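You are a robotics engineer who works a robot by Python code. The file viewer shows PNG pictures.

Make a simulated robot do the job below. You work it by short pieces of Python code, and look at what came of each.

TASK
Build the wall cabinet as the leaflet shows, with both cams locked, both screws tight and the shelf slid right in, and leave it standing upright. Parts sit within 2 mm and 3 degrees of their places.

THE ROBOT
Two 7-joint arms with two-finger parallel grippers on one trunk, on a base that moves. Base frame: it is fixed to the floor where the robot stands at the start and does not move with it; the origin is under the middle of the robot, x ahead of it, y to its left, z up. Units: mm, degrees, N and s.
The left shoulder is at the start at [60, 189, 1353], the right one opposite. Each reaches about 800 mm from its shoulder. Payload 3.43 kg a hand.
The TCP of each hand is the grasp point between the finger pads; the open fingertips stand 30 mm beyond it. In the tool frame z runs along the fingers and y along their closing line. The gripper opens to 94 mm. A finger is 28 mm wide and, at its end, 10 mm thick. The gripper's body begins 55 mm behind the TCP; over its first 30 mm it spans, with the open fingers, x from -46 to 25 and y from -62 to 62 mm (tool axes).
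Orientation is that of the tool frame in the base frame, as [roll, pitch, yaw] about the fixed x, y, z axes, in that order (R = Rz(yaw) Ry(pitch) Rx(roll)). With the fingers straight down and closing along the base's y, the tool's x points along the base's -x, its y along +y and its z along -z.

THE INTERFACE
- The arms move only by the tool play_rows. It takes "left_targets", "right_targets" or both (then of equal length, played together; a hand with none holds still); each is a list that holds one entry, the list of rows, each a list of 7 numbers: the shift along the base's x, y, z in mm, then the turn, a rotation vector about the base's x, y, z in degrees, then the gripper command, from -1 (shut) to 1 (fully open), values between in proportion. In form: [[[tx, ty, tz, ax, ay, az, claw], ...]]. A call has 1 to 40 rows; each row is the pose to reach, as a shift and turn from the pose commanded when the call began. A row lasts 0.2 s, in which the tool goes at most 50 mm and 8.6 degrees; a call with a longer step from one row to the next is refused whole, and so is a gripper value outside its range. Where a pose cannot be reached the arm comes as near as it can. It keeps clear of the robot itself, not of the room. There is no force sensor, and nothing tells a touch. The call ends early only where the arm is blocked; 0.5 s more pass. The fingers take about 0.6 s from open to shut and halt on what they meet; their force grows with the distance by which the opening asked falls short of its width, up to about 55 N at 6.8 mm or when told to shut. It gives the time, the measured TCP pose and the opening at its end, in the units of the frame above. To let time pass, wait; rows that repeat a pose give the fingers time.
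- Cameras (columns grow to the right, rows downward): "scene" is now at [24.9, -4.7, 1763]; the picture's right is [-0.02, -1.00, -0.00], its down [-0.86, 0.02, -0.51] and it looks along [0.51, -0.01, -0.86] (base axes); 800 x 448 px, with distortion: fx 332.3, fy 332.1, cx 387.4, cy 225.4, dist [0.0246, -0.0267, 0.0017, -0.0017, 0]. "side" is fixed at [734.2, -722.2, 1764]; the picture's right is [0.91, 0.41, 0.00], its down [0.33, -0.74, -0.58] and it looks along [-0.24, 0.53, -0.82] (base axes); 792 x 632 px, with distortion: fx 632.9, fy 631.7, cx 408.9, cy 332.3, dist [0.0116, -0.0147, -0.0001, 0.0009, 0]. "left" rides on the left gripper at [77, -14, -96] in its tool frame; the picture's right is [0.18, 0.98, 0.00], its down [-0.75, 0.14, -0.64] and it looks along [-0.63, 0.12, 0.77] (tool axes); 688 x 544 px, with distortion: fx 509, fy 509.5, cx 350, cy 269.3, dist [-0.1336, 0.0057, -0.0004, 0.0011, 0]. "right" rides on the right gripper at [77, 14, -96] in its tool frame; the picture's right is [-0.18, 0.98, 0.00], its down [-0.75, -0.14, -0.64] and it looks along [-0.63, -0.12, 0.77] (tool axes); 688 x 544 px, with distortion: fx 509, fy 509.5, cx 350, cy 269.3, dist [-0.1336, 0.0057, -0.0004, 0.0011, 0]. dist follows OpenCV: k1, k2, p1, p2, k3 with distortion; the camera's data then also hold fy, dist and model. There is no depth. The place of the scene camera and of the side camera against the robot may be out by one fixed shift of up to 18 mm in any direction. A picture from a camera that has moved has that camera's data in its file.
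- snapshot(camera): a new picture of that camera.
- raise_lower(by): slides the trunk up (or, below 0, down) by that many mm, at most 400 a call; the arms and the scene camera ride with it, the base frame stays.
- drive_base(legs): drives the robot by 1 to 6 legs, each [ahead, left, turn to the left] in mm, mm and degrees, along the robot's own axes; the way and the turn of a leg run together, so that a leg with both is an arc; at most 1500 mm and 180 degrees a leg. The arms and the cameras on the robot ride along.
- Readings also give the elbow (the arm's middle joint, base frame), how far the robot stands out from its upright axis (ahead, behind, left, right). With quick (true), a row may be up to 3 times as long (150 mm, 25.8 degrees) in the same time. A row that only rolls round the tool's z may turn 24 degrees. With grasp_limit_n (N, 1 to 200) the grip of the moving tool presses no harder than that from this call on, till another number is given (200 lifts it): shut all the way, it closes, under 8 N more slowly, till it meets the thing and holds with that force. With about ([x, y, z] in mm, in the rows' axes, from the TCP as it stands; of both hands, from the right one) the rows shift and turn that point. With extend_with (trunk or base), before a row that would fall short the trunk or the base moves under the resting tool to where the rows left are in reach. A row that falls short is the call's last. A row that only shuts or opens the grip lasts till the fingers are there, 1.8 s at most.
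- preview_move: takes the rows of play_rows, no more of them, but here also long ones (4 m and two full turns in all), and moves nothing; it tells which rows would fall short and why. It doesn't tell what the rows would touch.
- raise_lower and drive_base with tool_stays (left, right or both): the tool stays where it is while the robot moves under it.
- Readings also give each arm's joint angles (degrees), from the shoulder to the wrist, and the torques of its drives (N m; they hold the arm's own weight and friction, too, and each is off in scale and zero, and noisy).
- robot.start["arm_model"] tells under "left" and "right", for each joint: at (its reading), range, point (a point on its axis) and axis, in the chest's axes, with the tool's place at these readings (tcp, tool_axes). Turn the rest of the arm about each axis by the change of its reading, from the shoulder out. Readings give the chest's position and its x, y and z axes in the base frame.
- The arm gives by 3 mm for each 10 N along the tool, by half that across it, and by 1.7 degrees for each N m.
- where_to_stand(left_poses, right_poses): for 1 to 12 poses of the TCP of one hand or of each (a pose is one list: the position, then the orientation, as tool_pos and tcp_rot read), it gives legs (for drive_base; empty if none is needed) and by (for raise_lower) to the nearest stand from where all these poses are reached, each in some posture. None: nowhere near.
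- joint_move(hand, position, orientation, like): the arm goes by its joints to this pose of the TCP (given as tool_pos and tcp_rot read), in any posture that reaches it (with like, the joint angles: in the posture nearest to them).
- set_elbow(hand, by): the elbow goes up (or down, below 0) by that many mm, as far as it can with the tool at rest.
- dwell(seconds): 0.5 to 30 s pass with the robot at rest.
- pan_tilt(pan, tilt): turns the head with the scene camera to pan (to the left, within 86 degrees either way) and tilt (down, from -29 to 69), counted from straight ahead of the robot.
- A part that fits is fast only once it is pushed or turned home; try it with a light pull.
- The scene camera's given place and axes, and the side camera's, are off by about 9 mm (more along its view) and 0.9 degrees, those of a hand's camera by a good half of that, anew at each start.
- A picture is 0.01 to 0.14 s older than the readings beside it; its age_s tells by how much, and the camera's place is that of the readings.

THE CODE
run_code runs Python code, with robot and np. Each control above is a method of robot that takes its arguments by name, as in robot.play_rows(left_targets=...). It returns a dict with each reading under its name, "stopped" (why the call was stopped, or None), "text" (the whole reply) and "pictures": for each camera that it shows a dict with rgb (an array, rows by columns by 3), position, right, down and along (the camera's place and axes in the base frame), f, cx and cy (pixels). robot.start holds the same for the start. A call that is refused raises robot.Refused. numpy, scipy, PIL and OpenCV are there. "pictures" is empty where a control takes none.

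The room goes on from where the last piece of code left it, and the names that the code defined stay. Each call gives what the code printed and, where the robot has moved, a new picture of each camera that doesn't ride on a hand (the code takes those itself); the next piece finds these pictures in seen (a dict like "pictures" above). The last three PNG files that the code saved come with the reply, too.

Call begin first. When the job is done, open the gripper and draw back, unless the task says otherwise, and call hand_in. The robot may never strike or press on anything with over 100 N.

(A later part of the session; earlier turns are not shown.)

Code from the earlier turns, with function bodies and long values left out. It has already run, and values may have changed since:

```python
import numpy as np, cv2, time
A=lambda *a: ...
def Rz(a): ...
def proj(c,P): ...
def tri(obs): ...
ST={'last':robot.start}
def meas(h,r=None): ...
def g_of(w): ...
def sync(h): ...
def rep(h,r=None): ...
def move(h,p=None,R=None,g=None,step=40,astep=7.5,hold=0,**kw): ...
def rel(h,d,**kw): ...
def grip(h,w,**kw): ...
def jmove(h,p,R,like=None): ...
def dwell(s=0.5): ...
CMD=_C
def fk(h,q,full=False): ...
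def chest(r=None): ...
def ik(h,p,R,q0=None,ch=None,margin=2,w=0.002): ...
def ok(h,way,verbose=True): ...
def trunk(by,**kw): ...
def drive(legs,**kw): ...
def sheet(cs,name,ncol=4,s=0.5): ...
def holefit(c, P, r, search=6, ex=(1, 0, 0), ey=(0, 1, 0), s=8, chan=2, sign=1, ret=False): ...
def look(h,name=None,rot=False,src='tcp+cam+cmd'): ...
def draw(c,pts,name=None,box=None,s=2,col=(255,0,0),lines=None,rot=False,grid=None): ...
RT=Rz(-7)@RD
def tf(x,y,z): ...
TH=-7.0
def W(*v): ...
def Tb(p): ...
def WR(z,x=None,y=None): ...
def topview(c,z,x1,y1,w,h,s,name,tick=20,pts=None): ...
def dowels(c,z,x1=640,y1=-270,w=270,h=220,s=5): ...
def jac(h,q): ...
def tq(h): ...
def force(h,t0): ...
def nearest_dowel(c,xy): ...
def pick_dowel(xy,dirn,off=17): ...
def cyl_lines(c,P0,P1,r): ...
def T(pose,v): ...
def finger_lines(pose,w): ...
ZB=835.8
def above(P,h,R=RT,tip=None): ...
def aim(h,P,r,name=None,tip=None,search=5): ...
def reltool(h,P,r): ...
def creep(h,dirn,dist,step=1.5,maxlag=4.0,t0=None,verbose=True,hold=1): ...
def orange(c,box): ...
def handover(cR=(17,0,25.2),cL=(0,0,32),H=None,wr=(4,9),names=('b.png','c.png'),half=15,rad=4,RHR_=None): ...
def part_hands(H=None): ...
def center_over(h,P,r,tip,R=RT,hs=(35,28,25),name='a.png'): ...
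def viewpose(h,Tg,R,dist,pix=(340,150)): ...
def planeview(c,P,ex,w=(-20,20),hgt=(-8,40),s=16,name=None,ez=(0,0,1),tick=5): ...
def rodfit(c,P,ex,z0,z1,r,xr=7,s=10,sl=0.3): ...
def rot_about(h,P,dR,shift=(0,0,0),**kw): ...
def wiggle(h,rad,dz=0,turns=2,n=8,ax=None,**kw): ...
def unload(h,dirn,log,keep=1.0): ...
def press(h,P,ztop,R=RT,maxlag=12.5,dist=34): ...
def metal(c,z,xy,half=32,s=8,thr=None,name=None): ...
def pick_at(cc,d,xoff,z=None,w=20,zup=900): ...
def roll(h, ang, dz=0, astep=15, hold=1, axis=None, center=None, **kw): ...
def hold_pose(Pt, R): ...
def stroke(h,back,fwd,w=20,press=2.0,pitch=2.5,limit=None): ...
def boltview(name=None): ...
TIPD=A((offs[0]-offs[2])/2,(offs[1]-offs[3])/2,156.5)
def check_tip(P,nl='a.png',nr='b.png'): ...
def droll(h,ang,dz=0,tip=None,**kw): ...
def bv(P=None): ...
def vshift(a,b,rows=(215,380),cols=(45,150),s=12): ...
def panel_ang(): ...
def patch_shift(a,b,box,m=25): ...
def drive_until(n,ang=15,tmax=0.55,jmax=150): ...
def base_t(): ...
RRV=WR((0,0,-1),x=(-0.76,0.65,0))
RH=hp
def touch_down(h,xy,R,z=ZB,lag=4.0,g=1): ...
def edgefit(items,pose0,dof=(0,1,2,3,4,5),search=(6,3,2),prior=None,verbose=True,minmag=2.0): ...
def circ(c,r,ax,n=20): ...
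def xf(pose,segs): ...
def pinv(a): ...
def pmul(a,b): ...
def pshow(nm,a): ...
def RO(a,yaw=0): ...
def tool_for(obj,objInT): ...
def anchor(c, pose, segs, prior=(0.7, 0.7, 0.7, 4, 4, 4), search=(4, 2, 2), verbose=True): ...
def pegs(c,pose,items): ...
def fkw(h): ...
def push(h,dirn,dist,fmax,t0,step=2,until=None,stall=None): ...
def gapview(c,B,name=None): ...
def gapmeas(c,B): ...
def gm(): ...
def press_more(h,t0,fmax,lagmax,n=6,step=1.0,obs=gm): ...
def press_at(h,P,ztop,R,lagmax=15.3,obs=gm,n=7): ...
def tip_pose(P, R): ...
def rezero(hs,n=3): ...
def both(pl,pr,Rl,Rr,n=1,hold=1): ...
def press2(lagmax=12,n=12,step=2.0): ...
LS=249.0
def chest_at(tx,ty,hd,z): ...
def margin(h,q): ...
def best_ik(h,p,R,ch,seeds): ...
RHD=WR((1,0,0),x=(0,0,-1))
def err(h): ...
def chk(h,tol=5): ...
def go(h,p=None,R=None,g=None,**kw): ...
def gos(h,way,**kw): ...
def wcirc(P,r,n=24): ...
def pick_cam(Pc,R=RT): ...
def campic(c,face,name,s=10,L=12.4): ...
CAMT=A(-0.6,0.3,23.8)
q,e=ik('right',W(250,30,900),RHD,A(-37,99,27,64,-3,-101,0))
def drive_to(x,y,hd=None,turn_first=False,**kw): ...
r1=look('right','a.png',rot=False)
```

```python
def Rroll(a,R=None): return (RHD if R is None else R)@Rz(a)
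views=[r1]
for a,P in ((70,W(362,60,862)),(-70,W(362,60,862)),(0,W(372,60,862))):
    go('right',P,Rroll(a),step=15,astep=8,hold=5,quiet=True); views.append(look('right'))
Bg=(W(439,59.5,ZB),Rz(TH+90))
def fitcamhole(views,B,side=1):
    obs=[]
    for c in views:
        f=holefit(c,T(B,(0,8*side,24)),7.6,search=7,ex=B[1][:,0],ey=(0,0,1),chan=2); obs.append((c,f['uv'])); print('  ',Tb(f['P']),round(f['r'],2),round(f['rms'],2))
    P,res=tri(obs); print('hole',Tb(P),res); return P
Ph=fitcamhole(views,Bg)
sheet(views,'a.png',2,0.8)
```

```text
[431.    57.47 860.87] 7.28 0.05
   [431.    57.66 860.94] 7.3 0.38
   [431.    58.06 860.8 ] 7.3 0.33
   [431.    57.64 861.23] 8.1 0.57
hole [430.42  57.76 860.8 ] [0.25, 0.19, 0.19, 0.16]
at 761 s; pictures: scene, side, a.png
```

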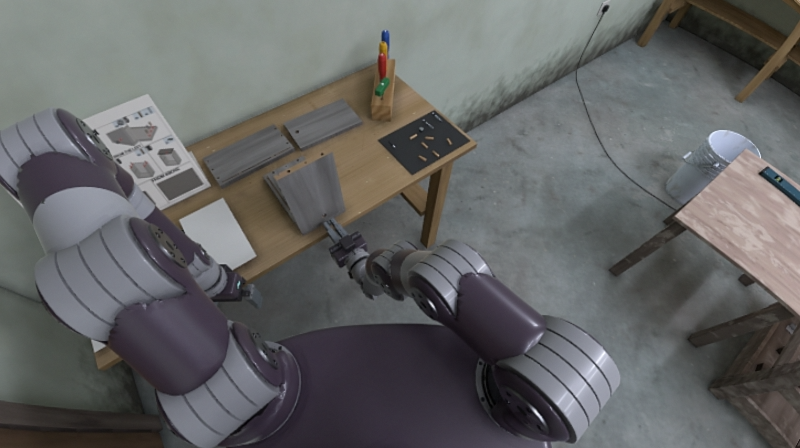

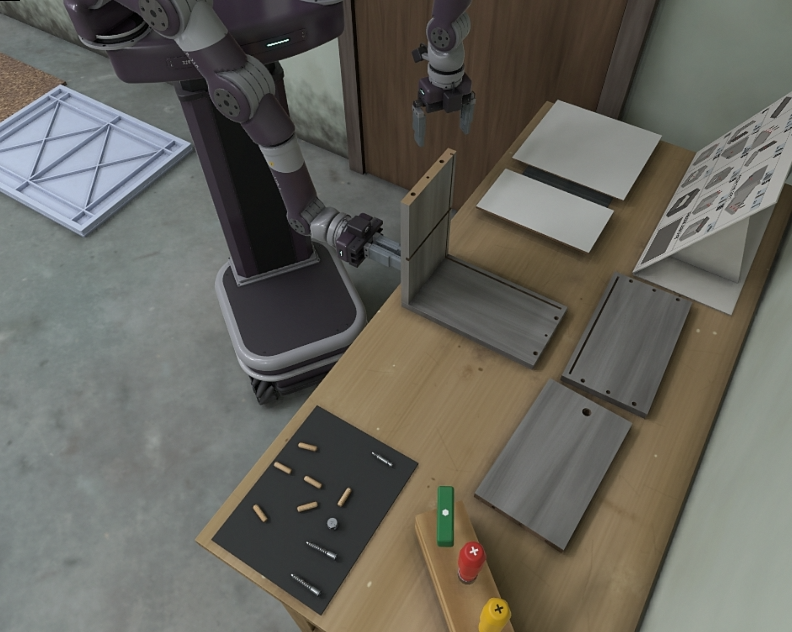

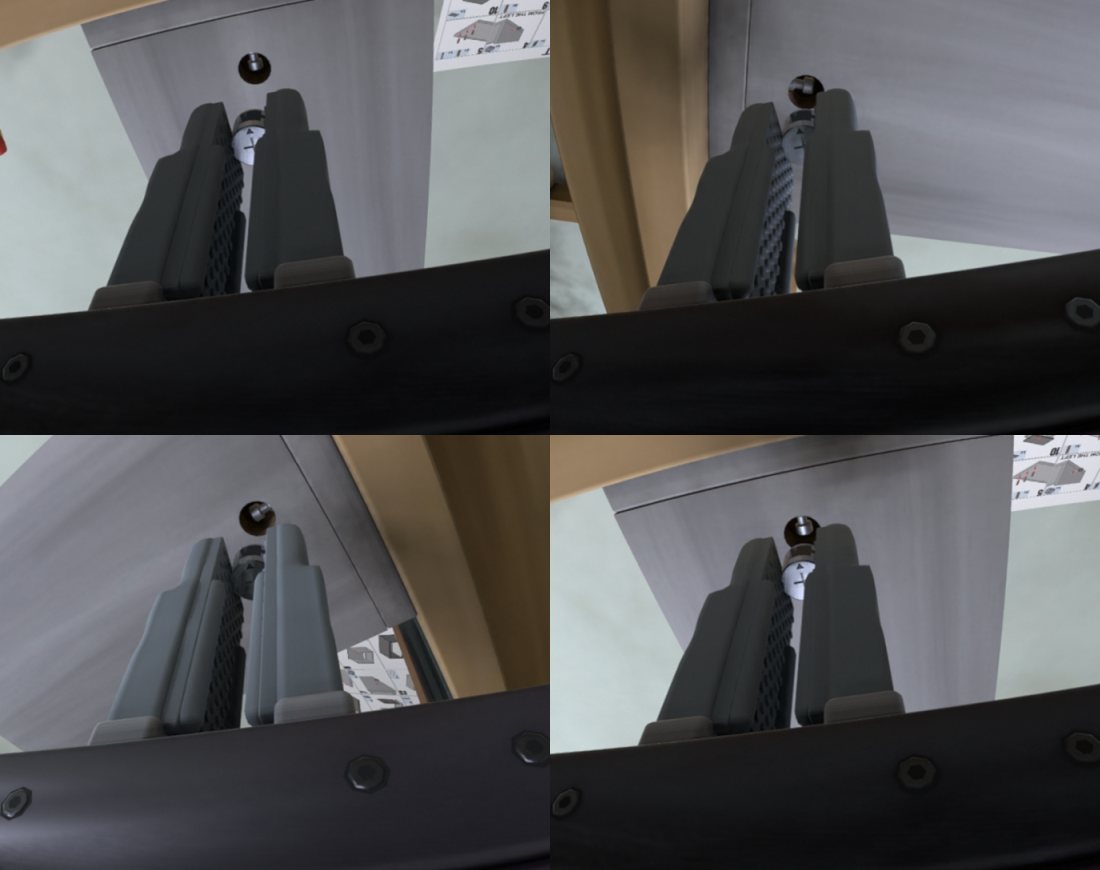

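```python
Bg=(Ph-Rz(TH+90)@A(0,8,25),Rz(TH+90))
segsF=[[(-70,8,-10),(-70,8,40)],[(80,8,-10),(80,8,100)],[(-65,8,0),(75,8,0)]]
B2=edgefit([(views[0],segsF+[circ((0,8,25),7.4,1)]),(views[3],segsF),(views[2],[segsF[2],[(80,8,-12),(80,8,10)]]),(views[1],[[(-70,8,60),(-70,8,110)],[(10,8,0),(40,8,0)]])],Bg,dof=(0,1,2,5),search=(4,2,2))
pshow('B',B2)
def hand_spheres(h,p,R,w=94):
    s=[]; hw=w/2+10
    for z in (20,0,-25,-50):
        for sy in(1,-1): s.append((A(0,sy*(w/2+5+(0 if z>5 else 4)),z),11 if z>5 else 16))
    for x in(-30,9):
        for y in(-46,-20,20,46):
            for z in(-71,-95): s.append((A(x,y,z),19))
    s+=[(A(0,0,-125),45),(A(0,0,-165),42),(A(0,0,-205),55),(A(77,-14 if h=='left' else 14,-100),28),(A(95,-14 if h=='left' else 14,-120),28),(A(50,0,-120),20)]
    return [(p+R@v,r) for v,r in s]
def arm_spheres(h,q,ch=None):
    cp,cR=ch if ch is not None else chest(); P,Rt,pts=fk(h,q,True); w,e,s=[cp+cR@pts[i] for i in (5,3,1)]; e2=cp+cR@pts[4]; e0=cp+cR@pts[2]
    return [(w+(e2-w)*t,52) for t in np.linspace(0,1,6)]+[(e,80),(e0,75)]
def boxdist(P,B,lo,hi):
    v=T(pinv(B),P); d=np.maximum(np.maximum(A(lo)-v,v-A(hi)),0); return np.linalg.norm(d)
def clear(h,p,R,boxes,w=94,q=None,ch=None):
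    sp=hand_spheres(h,p,R,w)+(arm_spheres(h,q,ch) if q is not None else [])
    return [round(min(boxdist(P,*b)-r for P,r in sp)) for b in boxes]
SIDE1=lambda B:(B,(-70,-8,0),(80,8,LS))
for a,yaw,xy in ((45,0,(530,100)),(45,15,(530,100)),(45,25,(530,100)),(50,20,(520,100)),(55,25,(520,100)),(40,15,(540,90))):
    R=RO(a,yaw); p=hold_pose(W(*xy,ZB),R); q,e=ik('left',p,R,A(0,70,35,60,10,-25,-10),margin=5)
    print(a,yaw,xy,round(e,1),q.round(0),clear('left',p,R,[SIDE1(B2)],0,q),'lowest',round(min(P[2]-r for P,r in hand_spheres('left',p,R,0)[8:])))
```

```text
fit dx [-0.35 -0.84  0.39  0.    0.   -0.58]
   [(0, 20, 0.0, 0.2), (1, 36, 0.6, 0.6), (2, 34, -0.5, 0.5), (3, 20, -0.1, 0.4)]
   [(0, 20, -0.3, 0.3), (1, 33, -0.4, 0.4), (2, 53, 0.0, 0.5)]
   [(0, 38, 0.2, 0.5), (1, 8, 0.4, 0.4)]
   [(0, 13, 1.5, 1.5), (1, 8, -0.2, 0.2)]
B table pos [439.27  57.4  836.19] rotvec [ 0.    0.   89.42]
45 0 (530, 100) 0.0 [  26.   91.    6.   47. -115.  -50.   49.] [17] lowest 855
45 15 (530, 100) 0.0 [ 24.  82.  11.  61. -92. -39.  37.] [4] lowest 855
45 25 (530, 100) 0.0 [ 22.  78.  16.  66. -73. -35.  28.] [-7] lowest 855
50 20 (520, 100) 0.0 [ 25.  79.  18.  64. -76. -42.  25.] [-7] lowest 842
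55 25 (520, 100) 0.0 [ 25.  78.  23.  63. -65. -47.  17.] [-13] lowest 827
40 15 (540, 90) 0.0 [  21.   84.    8.   58. -101.  -35.   50.] [12] lowest 867
at 761 s; pictures: none, as the robot has not moved
```

```python
res=[]
for a in (35,45,52):
  for yaw in (-10,5,20):
    for xy in ((540,115),(570,115),(600,115)):
      R=RO(a,yaw); p=hold_pose(W(*xy,ZB),R); q,e=ik('left',p,R,A(20,80,10,60,-80,-35,30),margin=5)
      if e<1: print(a,yaw,xy,q.round(0),clear('left',p,R,[SIDE1(B2)],0),clear('left',p,R,[SIDE1(B2)],0,q),'lowest',round(min(P[2]-r for P,r in hand_spheres('left',p,R,0)[8:])))
```

```text
35 -10 (540, 115) [  24.   98.   -4.   39. -136.  -55.   63.] [32] [32] lowest 878
35 5 (540, 115) [  23.   88.    1.   55. -122.  -40.   59.] [25] [25] lowest 878
35 5 (570, 115) [  24.   98.   -4.   41. -131.  -46.   71.] [55] [55] lowest 878
35 20 (540, 115) [  22.   82.    5.   65. -102.  -29.   52.] [14] [14] lowest 878
35 20 (570, 115) [  23.   89.    0.   56. -115.  -32.   66.] [42] [42] lowest 878
35 20 (600, 115) [  23.   98.   -5.   41. -128.  -38.   82.] [70] [67] lowest 878
45 -10 (540, 115) [  28.  109.   -8.   28. -129.  -65.   60.] [40] [40] lowest 855
45 5 (540, 115) [  27.   91.    3.   52. -111.  -47.   47.] [26] [26] lowest 855
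45 5 (570, 115) [  28.  101.   -4.   38. -119.  -52.   60.] [55] [55] lowest 855
45 20 (540, 115) [ 25.  82.  11.  63. -86. -38.  35.] [14] [14] lowest 855
45 20 (570, 115) [ 26.  89.   5.  55. -96. -38.  47.] [42] [42] lowest 855
45 20 (600, 115) [  26.   98.   -2.   44. -108.  -40.   62.] [70] [70] lowest 855
52 5 (540, 115) [  29.   94.    3.   49. -106.  -53.   43.] [30] [30] lowest 836
52 5 (570, 115) [  30.  107.   -5.   33. -114.  -58.   56.] [57] [57] lowest 836
52 20 (540, 115) [ 28.  84.  13.  61. -81. -45.  28.] [14] [14] lowest 836
52 20 (570, 115) [ 28.  91.   6.  53. -89. -44.  39.] [43] [43] lowest 836
52 20 (600, 115) [ 28. 100.  -1.  42. -99. -45.  52.] [70] [70] lowest 836
at 761 s; pictures: none, as the robot has not moved
```

```python
RBR=RO(35,20)
def brace(B,xy=(570,105),R=None,lag=7.0,via=True):
    R=RBR if R is None else R
    p=hold_pose(W(*xy,ZB),R)
    if via:
        go('left',W(400,380,1030),R,g=-1,quiet=True,hold=1)
        way=[(W(560,330,990),R),(p+W(0,60,90),R),(p+A(0,0,25),R)]
        gos('left',way,step=30,hold=2)
    move('left',p+A(0,0,3),R,step=8,hold=2,quiet=True)
    return creep('left',(0,0,-1),16,step=2,maxlag=lag)
print(ok('left',[(W(400,380,1030),RBR),(W(560,330,990),RBR),(hold_pose(W(570,165,ZB+90),RBR),RBR),(hold_pose(W(570,105,ZB),RBR),RBR)]))
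go('right',W(350,60,862),RHD,step=15,quiet=True)
log=brace(B2)
```

```text
True
left pos [577.   40.6 895.3] rpy [-179.8   34.8  103.3] w 0.0 | dpos [-0.26  0.26  1.9 ] drot [0.16 0.21 0.19] | J [  22.   90.  -12.   68. -113.  -31.   65.] t 767.7 
2.0 lag -0.1 e [-0.04 -0.49 -0.14] F [-1.  1.  2.] p [577.4  41.2 869.6] w 0.0
4.0 lag 1.5 e [ 0.25 -0.6   1.53] F [-3.  2.  6.] p [577.7  41.1 869.3] w 0.0
6.0 lag 3.5 e [0.43 0.6  3.53] F [-5.  1. 14.] p [577.6  41.1 869.2] w 0.0
8.0 lag 5.2 e [0.86 0.46 5.25] F [-7.  1. 20.] p [577.6  41.2 869.2] w 0.0
10.0 lag 7.5 e [0.13 0.31 7.53] F [-9.  3. 28.] p [577.6  41.3 869.1] w 0.0
at 771 s; pictures: scene, side
```

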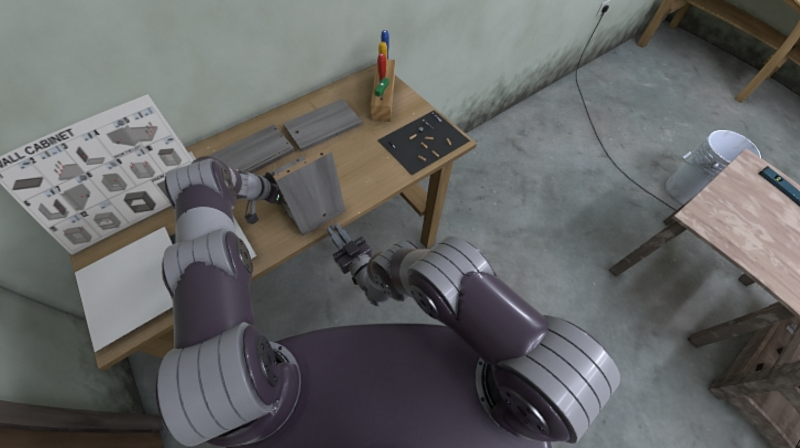

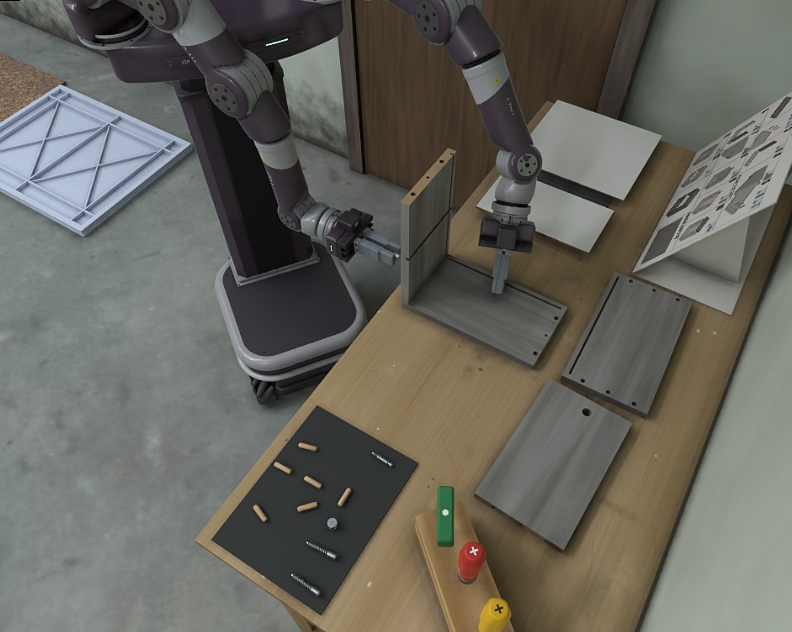

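```python
RC=Rz(-0.58)@RHD; nC=RC[:,2]
def hole_in_tool(c,P,B,r=7.35):
    f=holefit(c,P,r,search=4,ex=B[1][:,0],ey=(0,0,1),chan=2); v=T(pinv(c['pose']),f['P']); print('hole',Tb(f['P']),'in tool',v,'r',round(f['r'],2),round(f['rms'],2)); return f,v
obs=[]
for a in (50,-50,0):
    Rr=RC@Rz(a); go('right',Ph-Rr@A(CAMT[0],CAMT[1],80),Rr,step=15,astep=8,hold=5,quiet=True); c=look('right'); f,v=hole_in_tool(c,Ph,B2); obs.append((c,f['uv']))
Ph2,res=tri(obs); print(Tb(Ph2),res)
Ph=Ph2
move('right',Ph-RC@A(CAMT[0],CAMT[1],39.5),RC,step=8,hold=5)
c=look('right'); print('hole in tool',T(pinv(c['pose']),Ph))
u,v=proj(c,Ph); draw(c,[Ph],'a.png',(u-70,v-60,u+70,v+70),7,lines=xf((Ph,B2[1]),[circ((0,0,0),7.5,1)]),rot=True);
```

```text
hole [430.42  57.86 860.33] in tool [-0.16 -0.26 80.95] r 7.26 0.21
hole [430.42  57.19 860.48] in tool [-0.98  0.32 80.8 ] r 7.29 0.15
hole [430.42  57.7  859.75] in tool [ 0.32  0.82 80.55] r 7.24 0.05
[431.69  57.45 860.55] [0.07, 0.33, 0.32]
right pos [395.    8.1 860.1] rpy [-47.6  89.9 -55.1] w 12.3 | dpos [-1.28 -1.23  0.15] drot [-0.08 -0.06  0.08] | J [-40. 101.  29.  32.   4. -73.  -2.] t 782.2 
hole in tool [-0.54  1.23 40.13]
at 782 s; pictures: scene, side, a.png
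```

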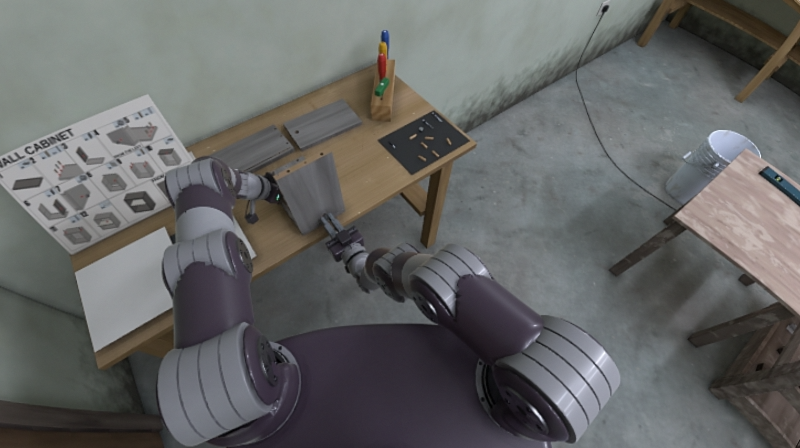

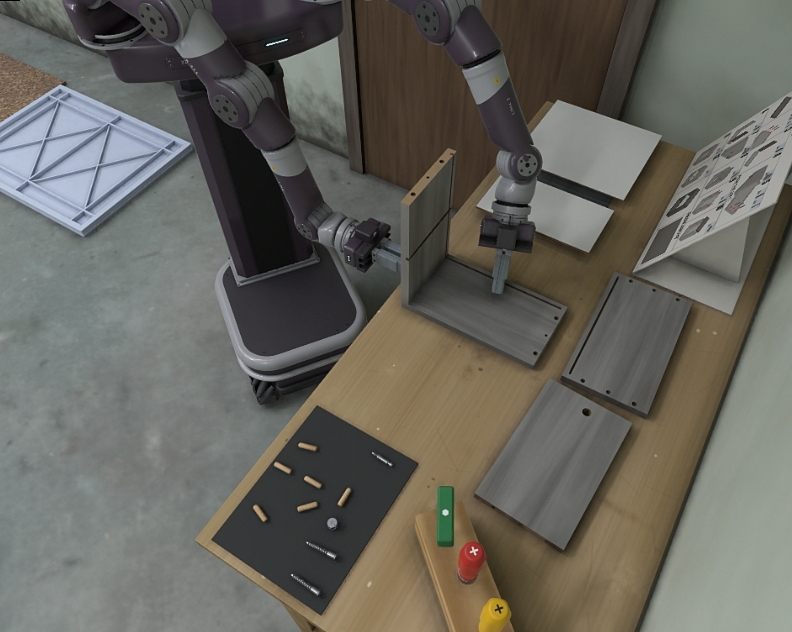

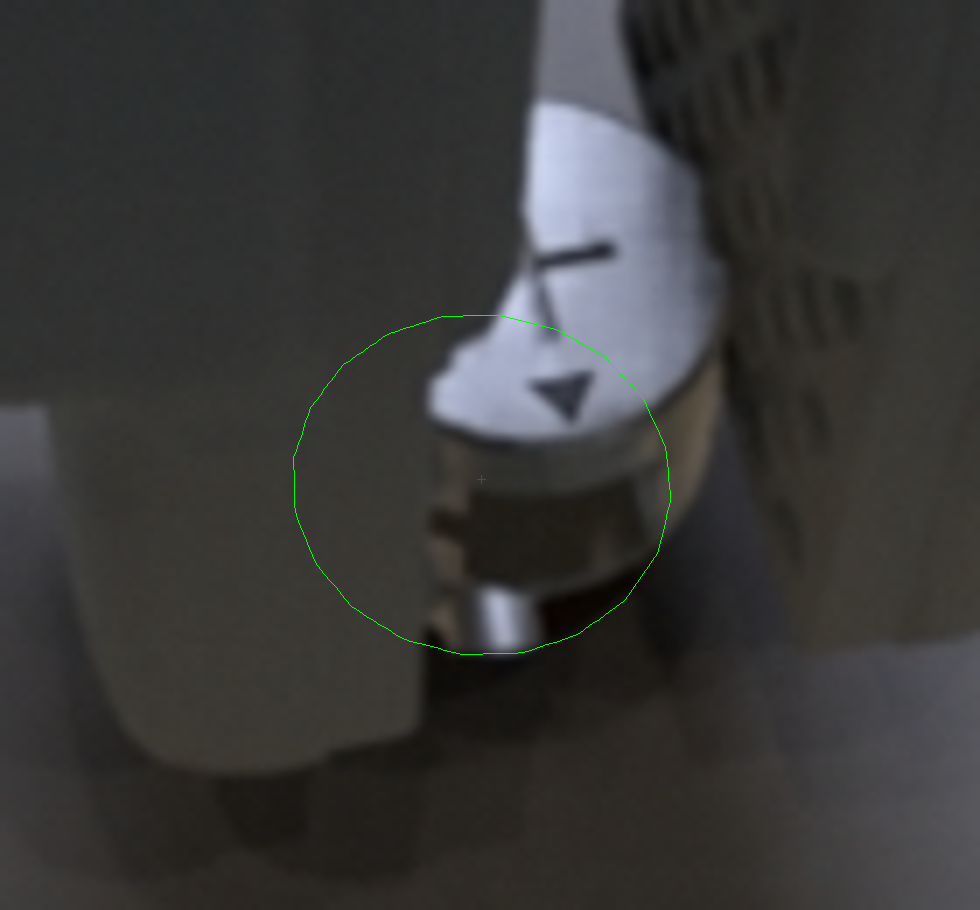

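```python
rel('right',RC[:,1]*0.4,quiet=True,hold=1)
log=creep('right',nC,10.5,step=1.5,maxlag=2.8)
c=look('right'); print('hole in tool',T(pinv(c['pose']),Ph))
u,v=proj(c,Ph); draw(c,[Ph],'a.png',(u-70,v-60,u+70,v+70),7,lines=xf((Ph,B2[1]),[circ((0,0,0),7.5,1)]),rot=True);
```

```text
1.5 lag 1.4 e [-1.61 -1.28 -0.83] F [ 1.  1. -0.] p [395.7   8.3 859.3] w 12.3
3.0 lag 0.3 e [-0.4  -0.66 -0.09] F [ 1. -0. -1.] p [399.7   8.4 859.7] w 12.3
4.5 lag 1.1 e [-1.26 -0.99 -0.62] F [0. 0. 0.] p [399.3   8.5 859.6] w 12.3
6.0 lag 1.2 e [-1.35 -0.66 -0.48] F [0. 0. 0.] p [400.6   8.2 858.9] w 12.3
7.5 lag 0.9 e [-1.01 -0.4   0.17] F [-2.  2.  3.] p [402.8   9.5 860.5] w 12.3
9.0 lag 1.4 e [-1.54 -0.75 -0.01] F [-3.  2.  4.] p [403.4   8.2 859.7] w 12.3
10.5 lag 2.5 e [-2.48  0.08  0.22] F [-5.  1.  5.] p [404.4   8.3 860.6] w 12.3
hole in tool [-0.4  -0.09 30.65]
at 787 s; pictures: scene, side, a.png
```

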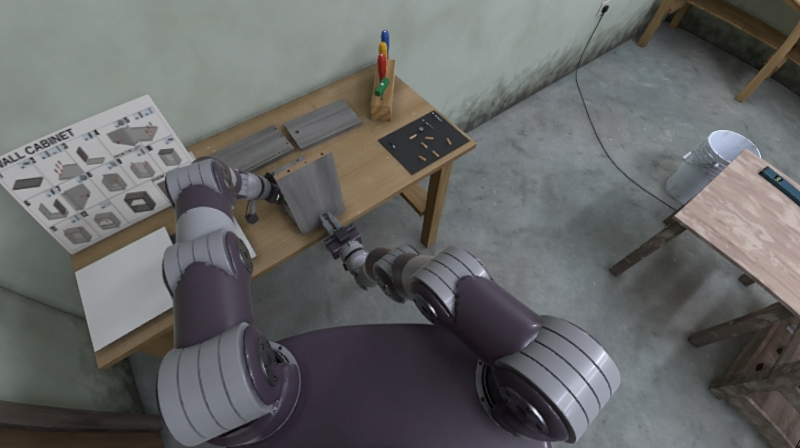

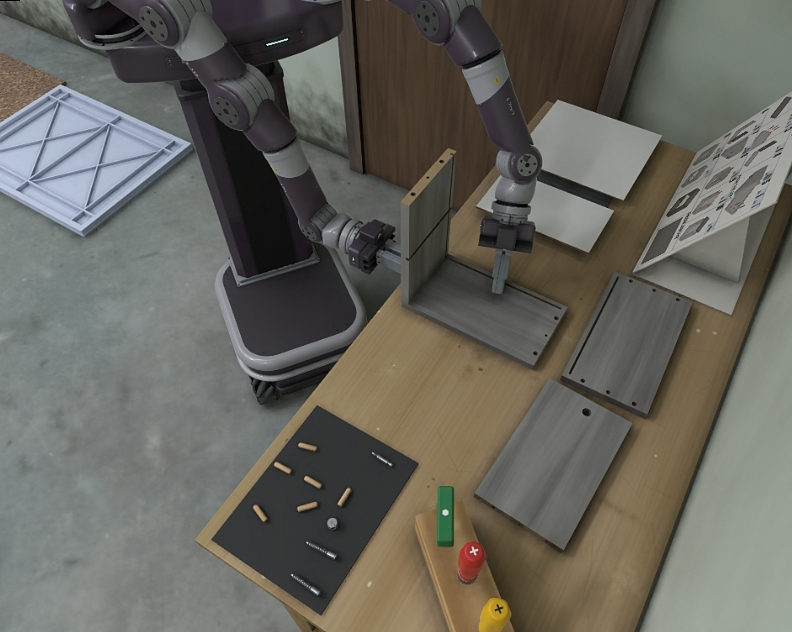

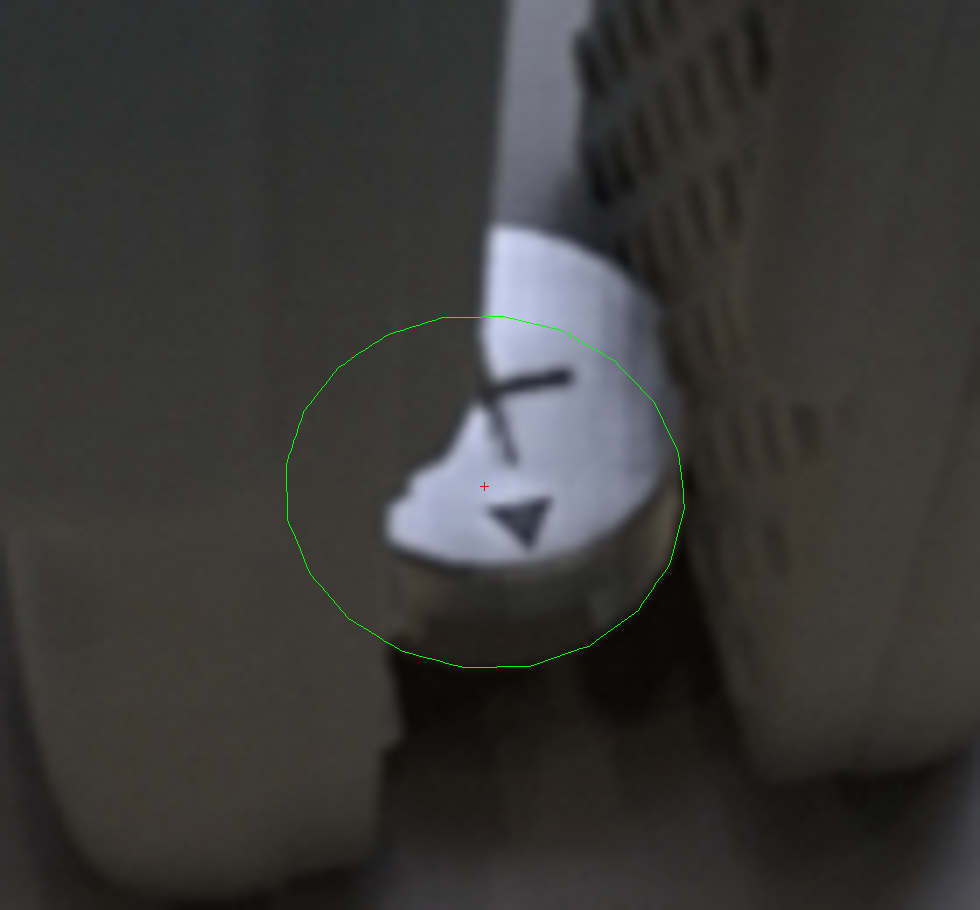

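```python
log=creep('right',nC,4,step=1.0,maxlag=4.5)
unload('right',nC,log,keep=1.5)
grip('right',22); c=look('right'); print('hole in tool',T(pinv(c['pose']),Ph))
u,v=proj(c,Ph); draw(c,[Ph],'a.png',(u-70,v-60,u+70,v+70),7,lines=xf((Ph,B2[1]),[circ((0,0,0),7.5,1)]),rot=True)
rel('right',-nC*14,step=7,g=g_of(40),hold=3); c=look('right')
u,v=proj(c,Ph); draw(c,[Ph],'b.png',(u-70,v-60,u+70,v+70),7,lines=xf((Ph,B2[1]),[circ((0,0,0),7.5,1),circ((0,6,0),7.5,1)]),rot=True);
```

```text
1.0 lag 3.5 e [-3.46  0.19  0.26] F [ 1.  3. -3.] p [404.4   8.3 860.6] w 12.3
2.0 lag 4.4 e [-4.4   0.34  0.24] F [-0.  1. -2.] p [404.4   8.3 860.6] w 12.3
3.0 lag 4.7 e [-4.72  0.29 -0.08] F [-5.  2.  2.] p [405.1   8.3 859.9] w 12.3
right pos [405.    7.9 859.5] rpy [-105.5   89.8 -112.9] w 22.3 | dpos [-1.52 -0.47 -0.45] drot [-0.18  0.08  0.18] | J [-39. 103.  27.  30.   5. -70.  -2.] t 789.7 
hole in tool [-0.78  0.69 29.85]
right pos [391.1   9.4 860.2] rpy [-112.4   89.9 -119.8] w 40.3 | dpos [-1.55 -0.82  0.25] drot [-0.09  0.05  0.18] | J [-40. 100.  30.  33.   5. -73.  -2.] t 790.8
at 791 s; pictures: scene, side, a.png, b.png
```

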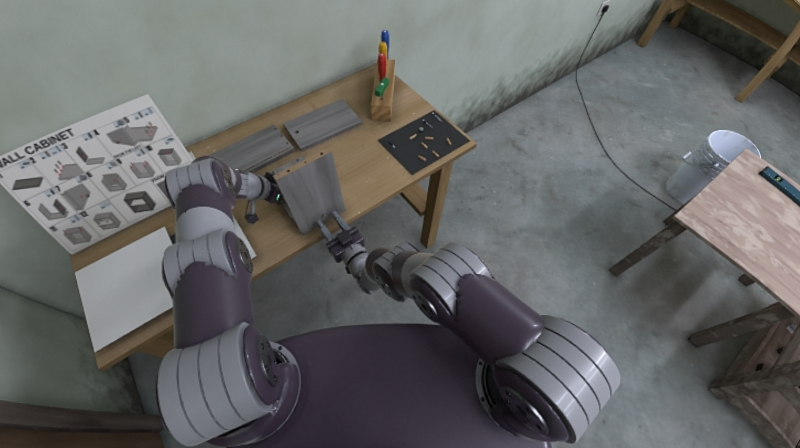

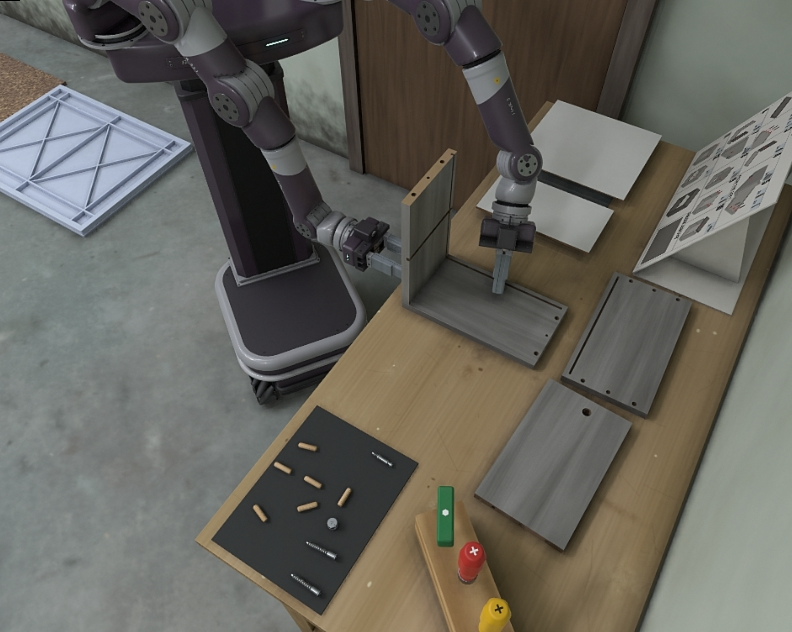

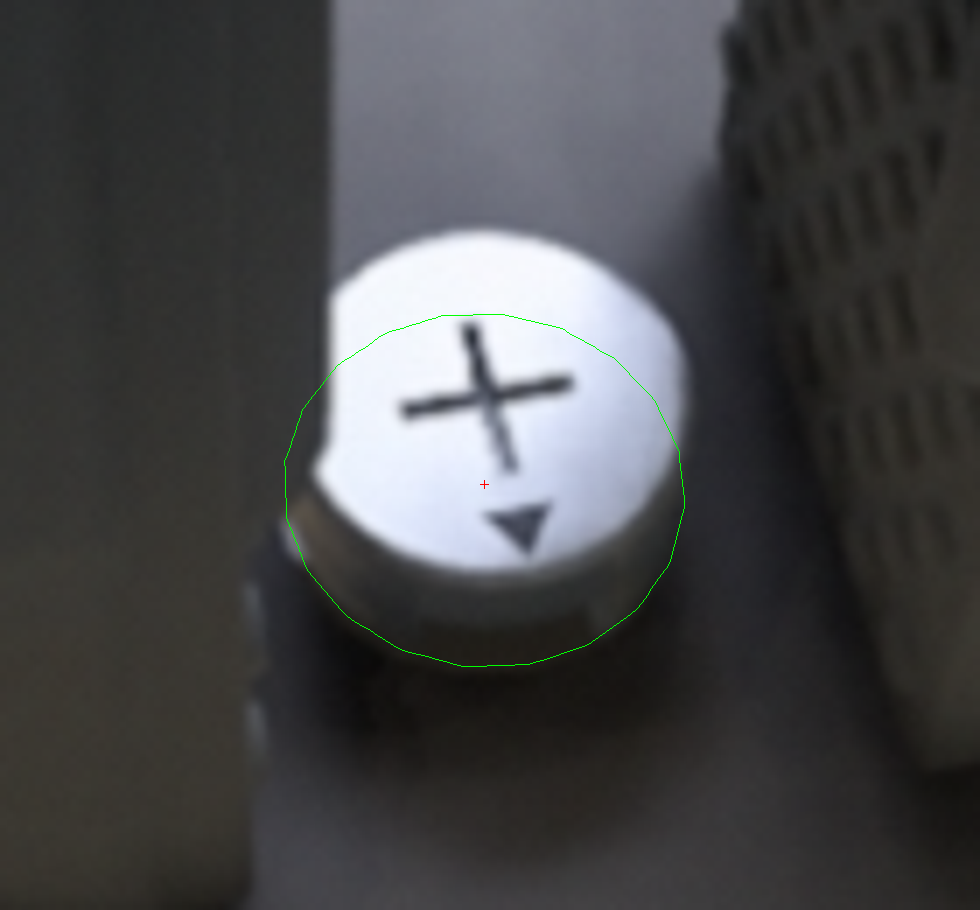

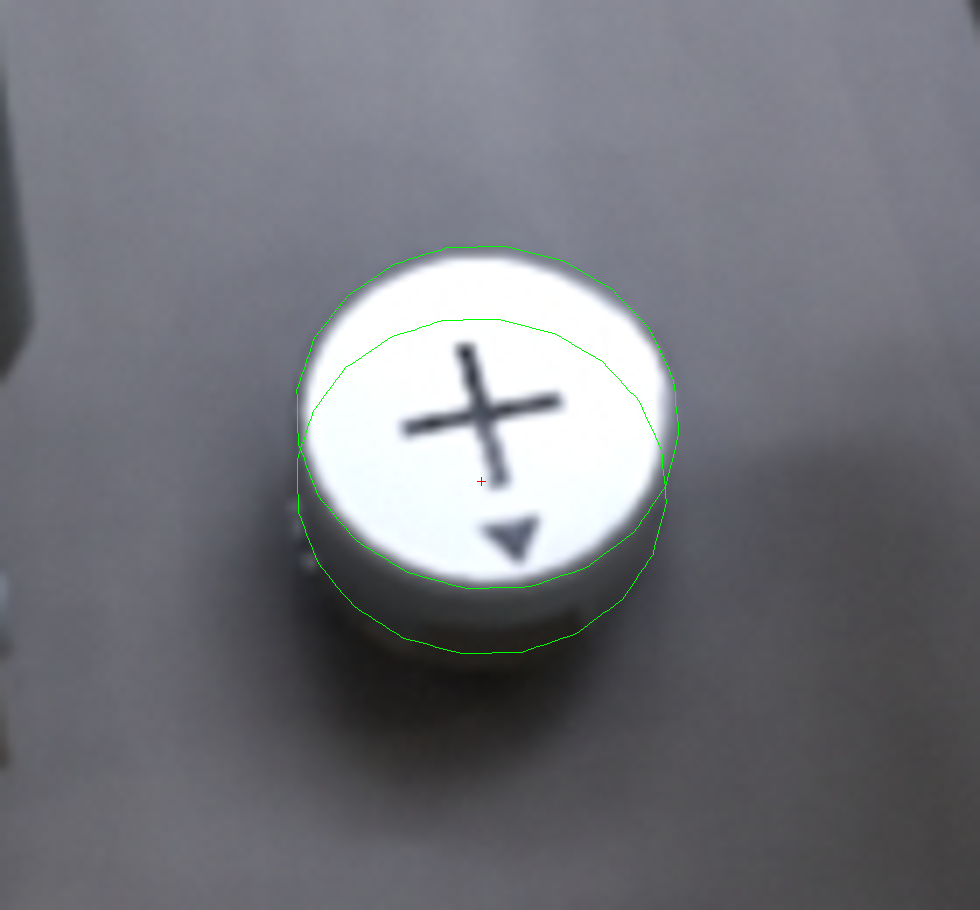

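```python
grip('right',0,quiet=True)
move('right',CMD['right'][0]+nC*6,RC,step=4,hold=1,quiet=True)
log=creep('right',nC,16,step=1.5,maxlag=6.5)
unload('right',nC,log,keep=1.5)
rel('right',-nC*14,step=7,hold=1,quiet=True); grip('right',40,quiet=True); c=look('right')
u,v=proj(c,Ph); draw(c,[Ph],'b.png',(u-70,v-60,u+70,v+70),7,lines=xf((Ph,B2[1]),[circ((0,0,0),7.5,1)]),rot=True); rep('left')
```

```text
1.5 lag 1.3 e [-1.54 -1.95 -0.04] F [-3. -0.  2.] p [398.1   7.4 860. ] w 0.0
2.9 lag 1.9 e [-1.93 -0.5  -0.67] F [-2.  1.  2.] p [399.8   8.5 858.6] w 0.0
4.4 lag 1.5 e [-1.66 -1.17 -0.43] F [-2. -1. -1.] p [401.4   7.4 859.8] w 0.0
5.8 lag 2.5 e [-2.5  -0.06  0.06] F [-2. -0. -1.] p [401.6   7.8 859.6] w 0.0
7.3 lag 1.0 e [-1.09 -0.86 -0.1 ] F [-2. -0.  1.] p [404.2   8.3 859.8] w 0.0
8.7 lag 2.3 e [-2.41 -0.56 -0.21] F [-4.  2.  0.] p [404.3   8.4 859.7] w 0.0
10.2 lag 3.7 e [-3.77 -0.37 -0.3 ] F [-7.  1.  2.] p [404.4   8.4 859.6] w 0.0
11.6 lag 4.5 e [-4.65 -0.76 -0.69] F [-9. -0.  3.] p [405.5   7.6 858.9] w 0.0
13.1 lag 5.5 e [-5.63 -0.76 -0.79] F [-13.   1.   5.] p [406.    7.4 858.8] w 0.0
14.5 lag 5.1 e [-5.19 -0.1  -1.24] F [-11.  -0.   3.] p [407.1   7.6 859.3] w 0.0
16.0 lag 6.5 e [-6.49  0.12 -1.32] F [-15.  -1.   5.] p [407.3   7.6 859.2] w 0.0
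left pos [581.1  40.3 867.7] rpy [179.4  35.4 102.9] w 0.0 | dpos [ 3.84 -0.04  6.3 ] drot [-0.28 -0.57  0.25] | J [  22.   95.  -12.   61. -114.  -31.   66.] t 800.2
at 800 s; pictures: scene, side, b.png
```

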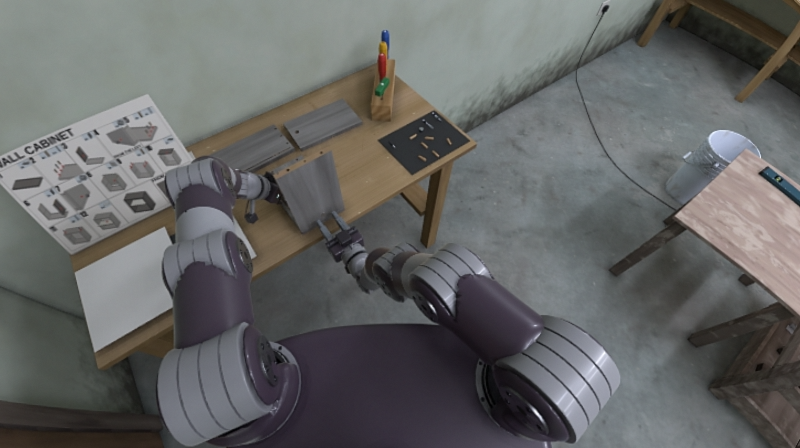

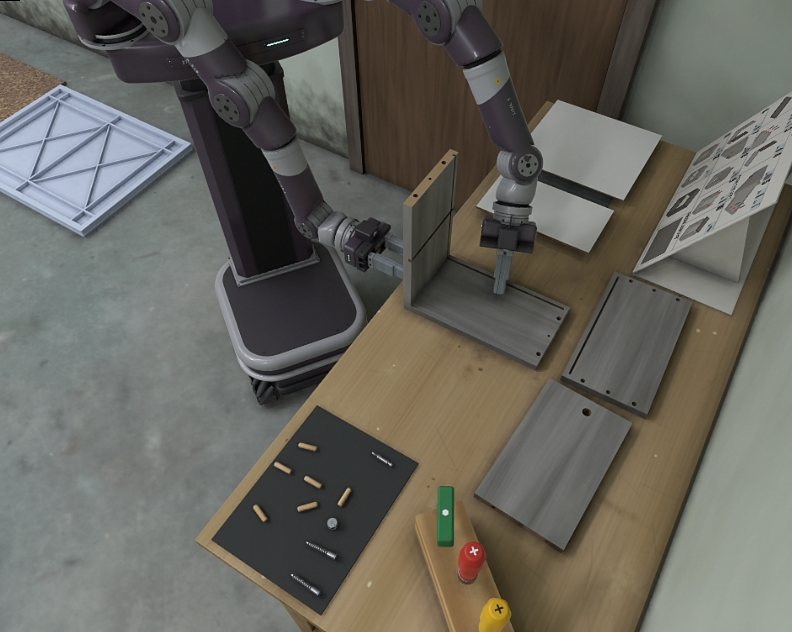

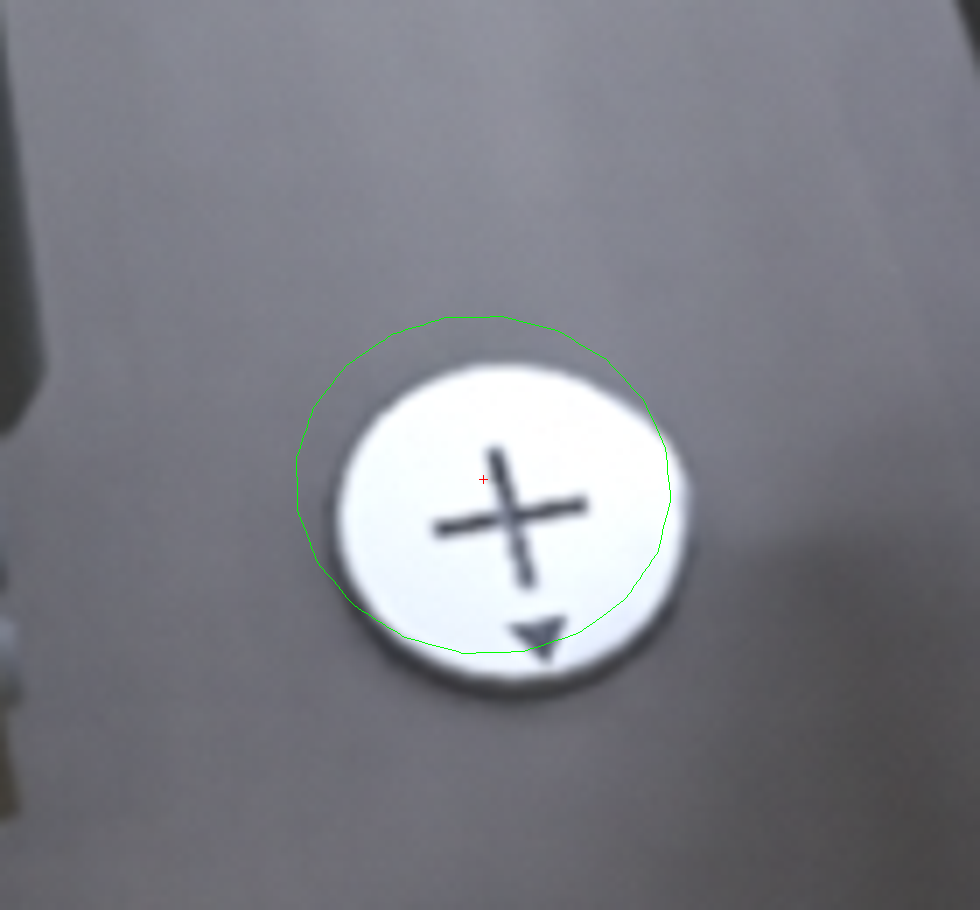

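```python
def unbrace():
    p,R,g=CMD['left']; z=meas('left')[0][2]
    move('left',A(p[0],p[1],z+25),R,step=8,quiet=True)
    gos('left',[(p+W(0,60,95),R),(W(560,330,990),R),(W(380,400,1030),R)],step=35,quiet=True)
def right_park():
    gos('right',[(W(280,40,890),RHD),(W(200,-100,950),WR((1,0,-1),x=(-1,0,-1))),(W(90,-170,1000),Rz(-35)@RT,1)],quiet=True,hold=1)
unbrace(); right_park()
trunk(1375-chest()[0][2])
drive_to(-120,-100,TH,turn_first=True)
print(RH,RRV,TIPD); rep('left'); rep('right')
```

```text
PREVIEW right hand would fall short: row 7 (row 7: the arm can't take that pose from this posture; short by 22.0 mm and 9.0 degrees; another posture of the arm reaches the last pose; with extend_with the robot looks for a place from which the rows are in reach)
Traceback (most recent call last):
  File "code122", line 7, in <module>
    unbrace(); right_park()
               ~~~~~~~~~~^^
  File "code122", line 6, in right_park
    gos('right',[(W(280,40,890),RHD),(W(200,-100,950),WR((1,0,-1),x=(-1,0,-1))),(W(90,-170,1000),Rz(-35)@RT,1)],quiet=True,hold=1)
    ~~~^^^^^^^^^^^^^^^^^^^^^^^^^^^^^^^^^^^^^^^^^^^^^^^^^^^^^^^^^^^^^^^^^^^^^^^^^^^^^^^^^^^^^^^^^^^^^^^^^^^^^^^^^^^^^^^^^^^^^^^^^^^
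  File "code109", line 11, in gos
    if not ok(h,way): raise Stop('preview')
                      ^^^^^^^^^^^^^^^^^^^^^
Stop: preview
at 805 s; pictures: scene, side
```

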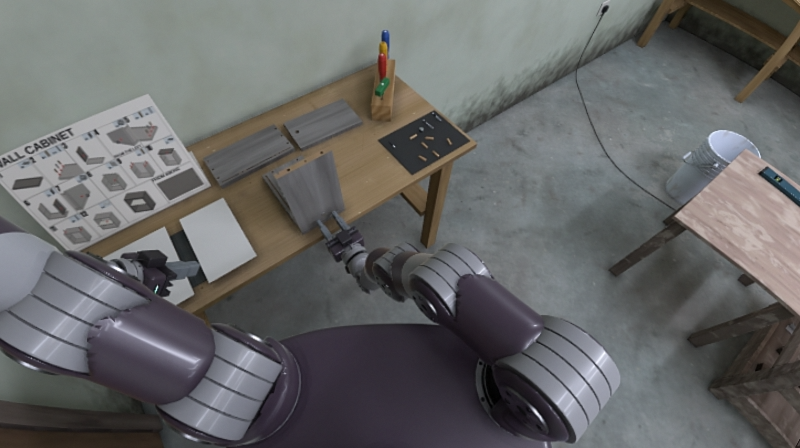

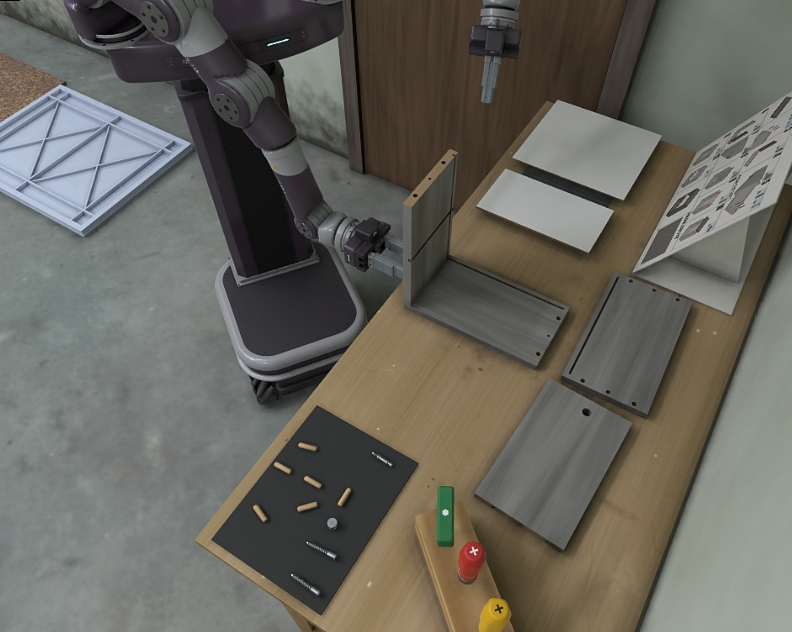

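```python
R45=WR((1,0,-1),x=(-1,0,-1))
def right_park():
    gos('right',[(W(280,40,890),RHD),(W(200,-100,950),R45,1)],quiet=True,hold=1)
    jmove('right',W(130,-200,1000),Rz(-35)@RT,like=(0,60,20,100,0,10,0))
right_park()
jmove('left',W(290,330,1050),Rz(-35)@RT,like=(35,40,40,105,0,5,-35))
trunk(1375-chest()[0][2]); print(Tb(ST['last']['left_elbow']),Tb(ST['last']['right_elbow']),ST['last']['stands out'])
drive_to(-120,-100,TH)
print(RH,RRV,TIPD); rep('left'); rep('right')
```

```text
right pos [ 104.3 -215.3 1000.5] rpy [-180.     0.1  138.1] w 94.1 | dpos [-0.36 -0.95  0.5 ] drot [-0.07 -0.07  0.1 ] | J [  1.  44.  11. 104.   0.  20.  -2.] t 809.1 
left pos [ 327.3  291.7 1050.4] rpy [179.8  -0.1 137.9] w 0.0 | dpos [-0.76 -0.5   0.4 ] drot [ 0.22 -0.06 -0.1 ] | J [ 33.  17.  24. 130.  -1.   8. -32.] t 811.6 
chest [-92.7, 234.1, 1373.4] None []
[ 217.22  334.77 1618.4 ] [  26.58 -125.4  1548.9 ] [497.0, 253.0, 377.0, 265.0]
base [-125.0, -84.4, -7.0] chest [-127.3, -82.1, 1373.3] None []
base(table) (array([-113.78,  -99.  ]), -7.0) L [ 151.92  228.22 1152.1 ] R [ 331.14 -294.34 1100.9 ]
[ 714.86 -493.57  891.5 ] [[-0.68  0.74  0.  ]
 [ 0.74  0.68  0.  ]
 [ 0.    0.   -1.  ]] [ -1.1   0.7 156.5]
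left pos [ 178.6  208.  1152.1] rpy [180.   -0.1 173.5] w 0.0 | dpos [0. 0. 0.] drot [0. 0. 0.] | J [ 33.  17.  25. 130.  -0.   8. -33.] t 818.6 
right pos [ 292.8 -332.5 1100.9] rpy [-180.     0.2  173.8] w 94.1 | dpos [0. 0. 0.] drot [0. 0. 0.] | J [  1.  44.  11. 104.   0.  20.  -2.] t 818.6
at 819 s; pictures: scene, side
```

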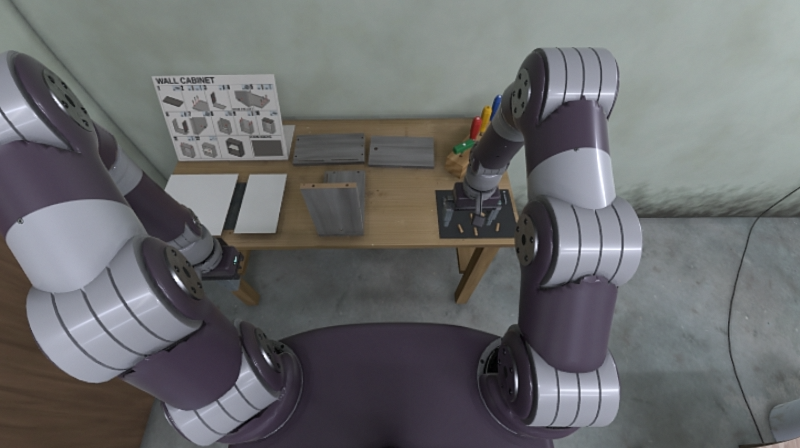

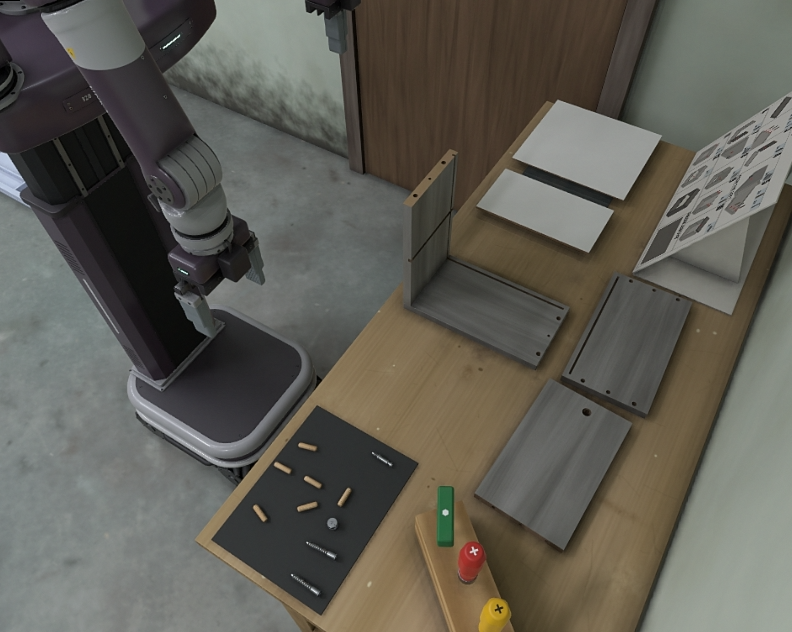

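```python
drive_to(265,-110)
RHt=Tb(RH); print(RHt)
go('right',W(RHt[0],RHt[1],1075),RRV,g=g_of(60),hold=4)
c=look('right','a.png')
topview(c,1015,RHt[0]+35,RHt[1]+35,70,70,12,'b.png',tick=5,pts=[A(RH[0],RH[1],1015)]);
```

```text
base [242.8, -139.2, -7.0] chest [243.5, -138.5, 1372.9] None []
base(table) (array([ 257.95, -108.57]), -7.0) L [ 532.56  215.91 1152.6 ] R [ 709.18 -306.86 1102.2 ]
[ 769.68 -402.77  891.5 ]
right pos [ 715. -493. 1076.] rpy [179.7   0.  132.4] w 60.0 | dpos [0.14 0.57 1.  ] drot [ 0.2  -0.22 -0.06] | J [13. 58.  7. 85.  0. 30. 27.] t 825.6
at 826 s; pictures: scene, side, a.png, b.png
```

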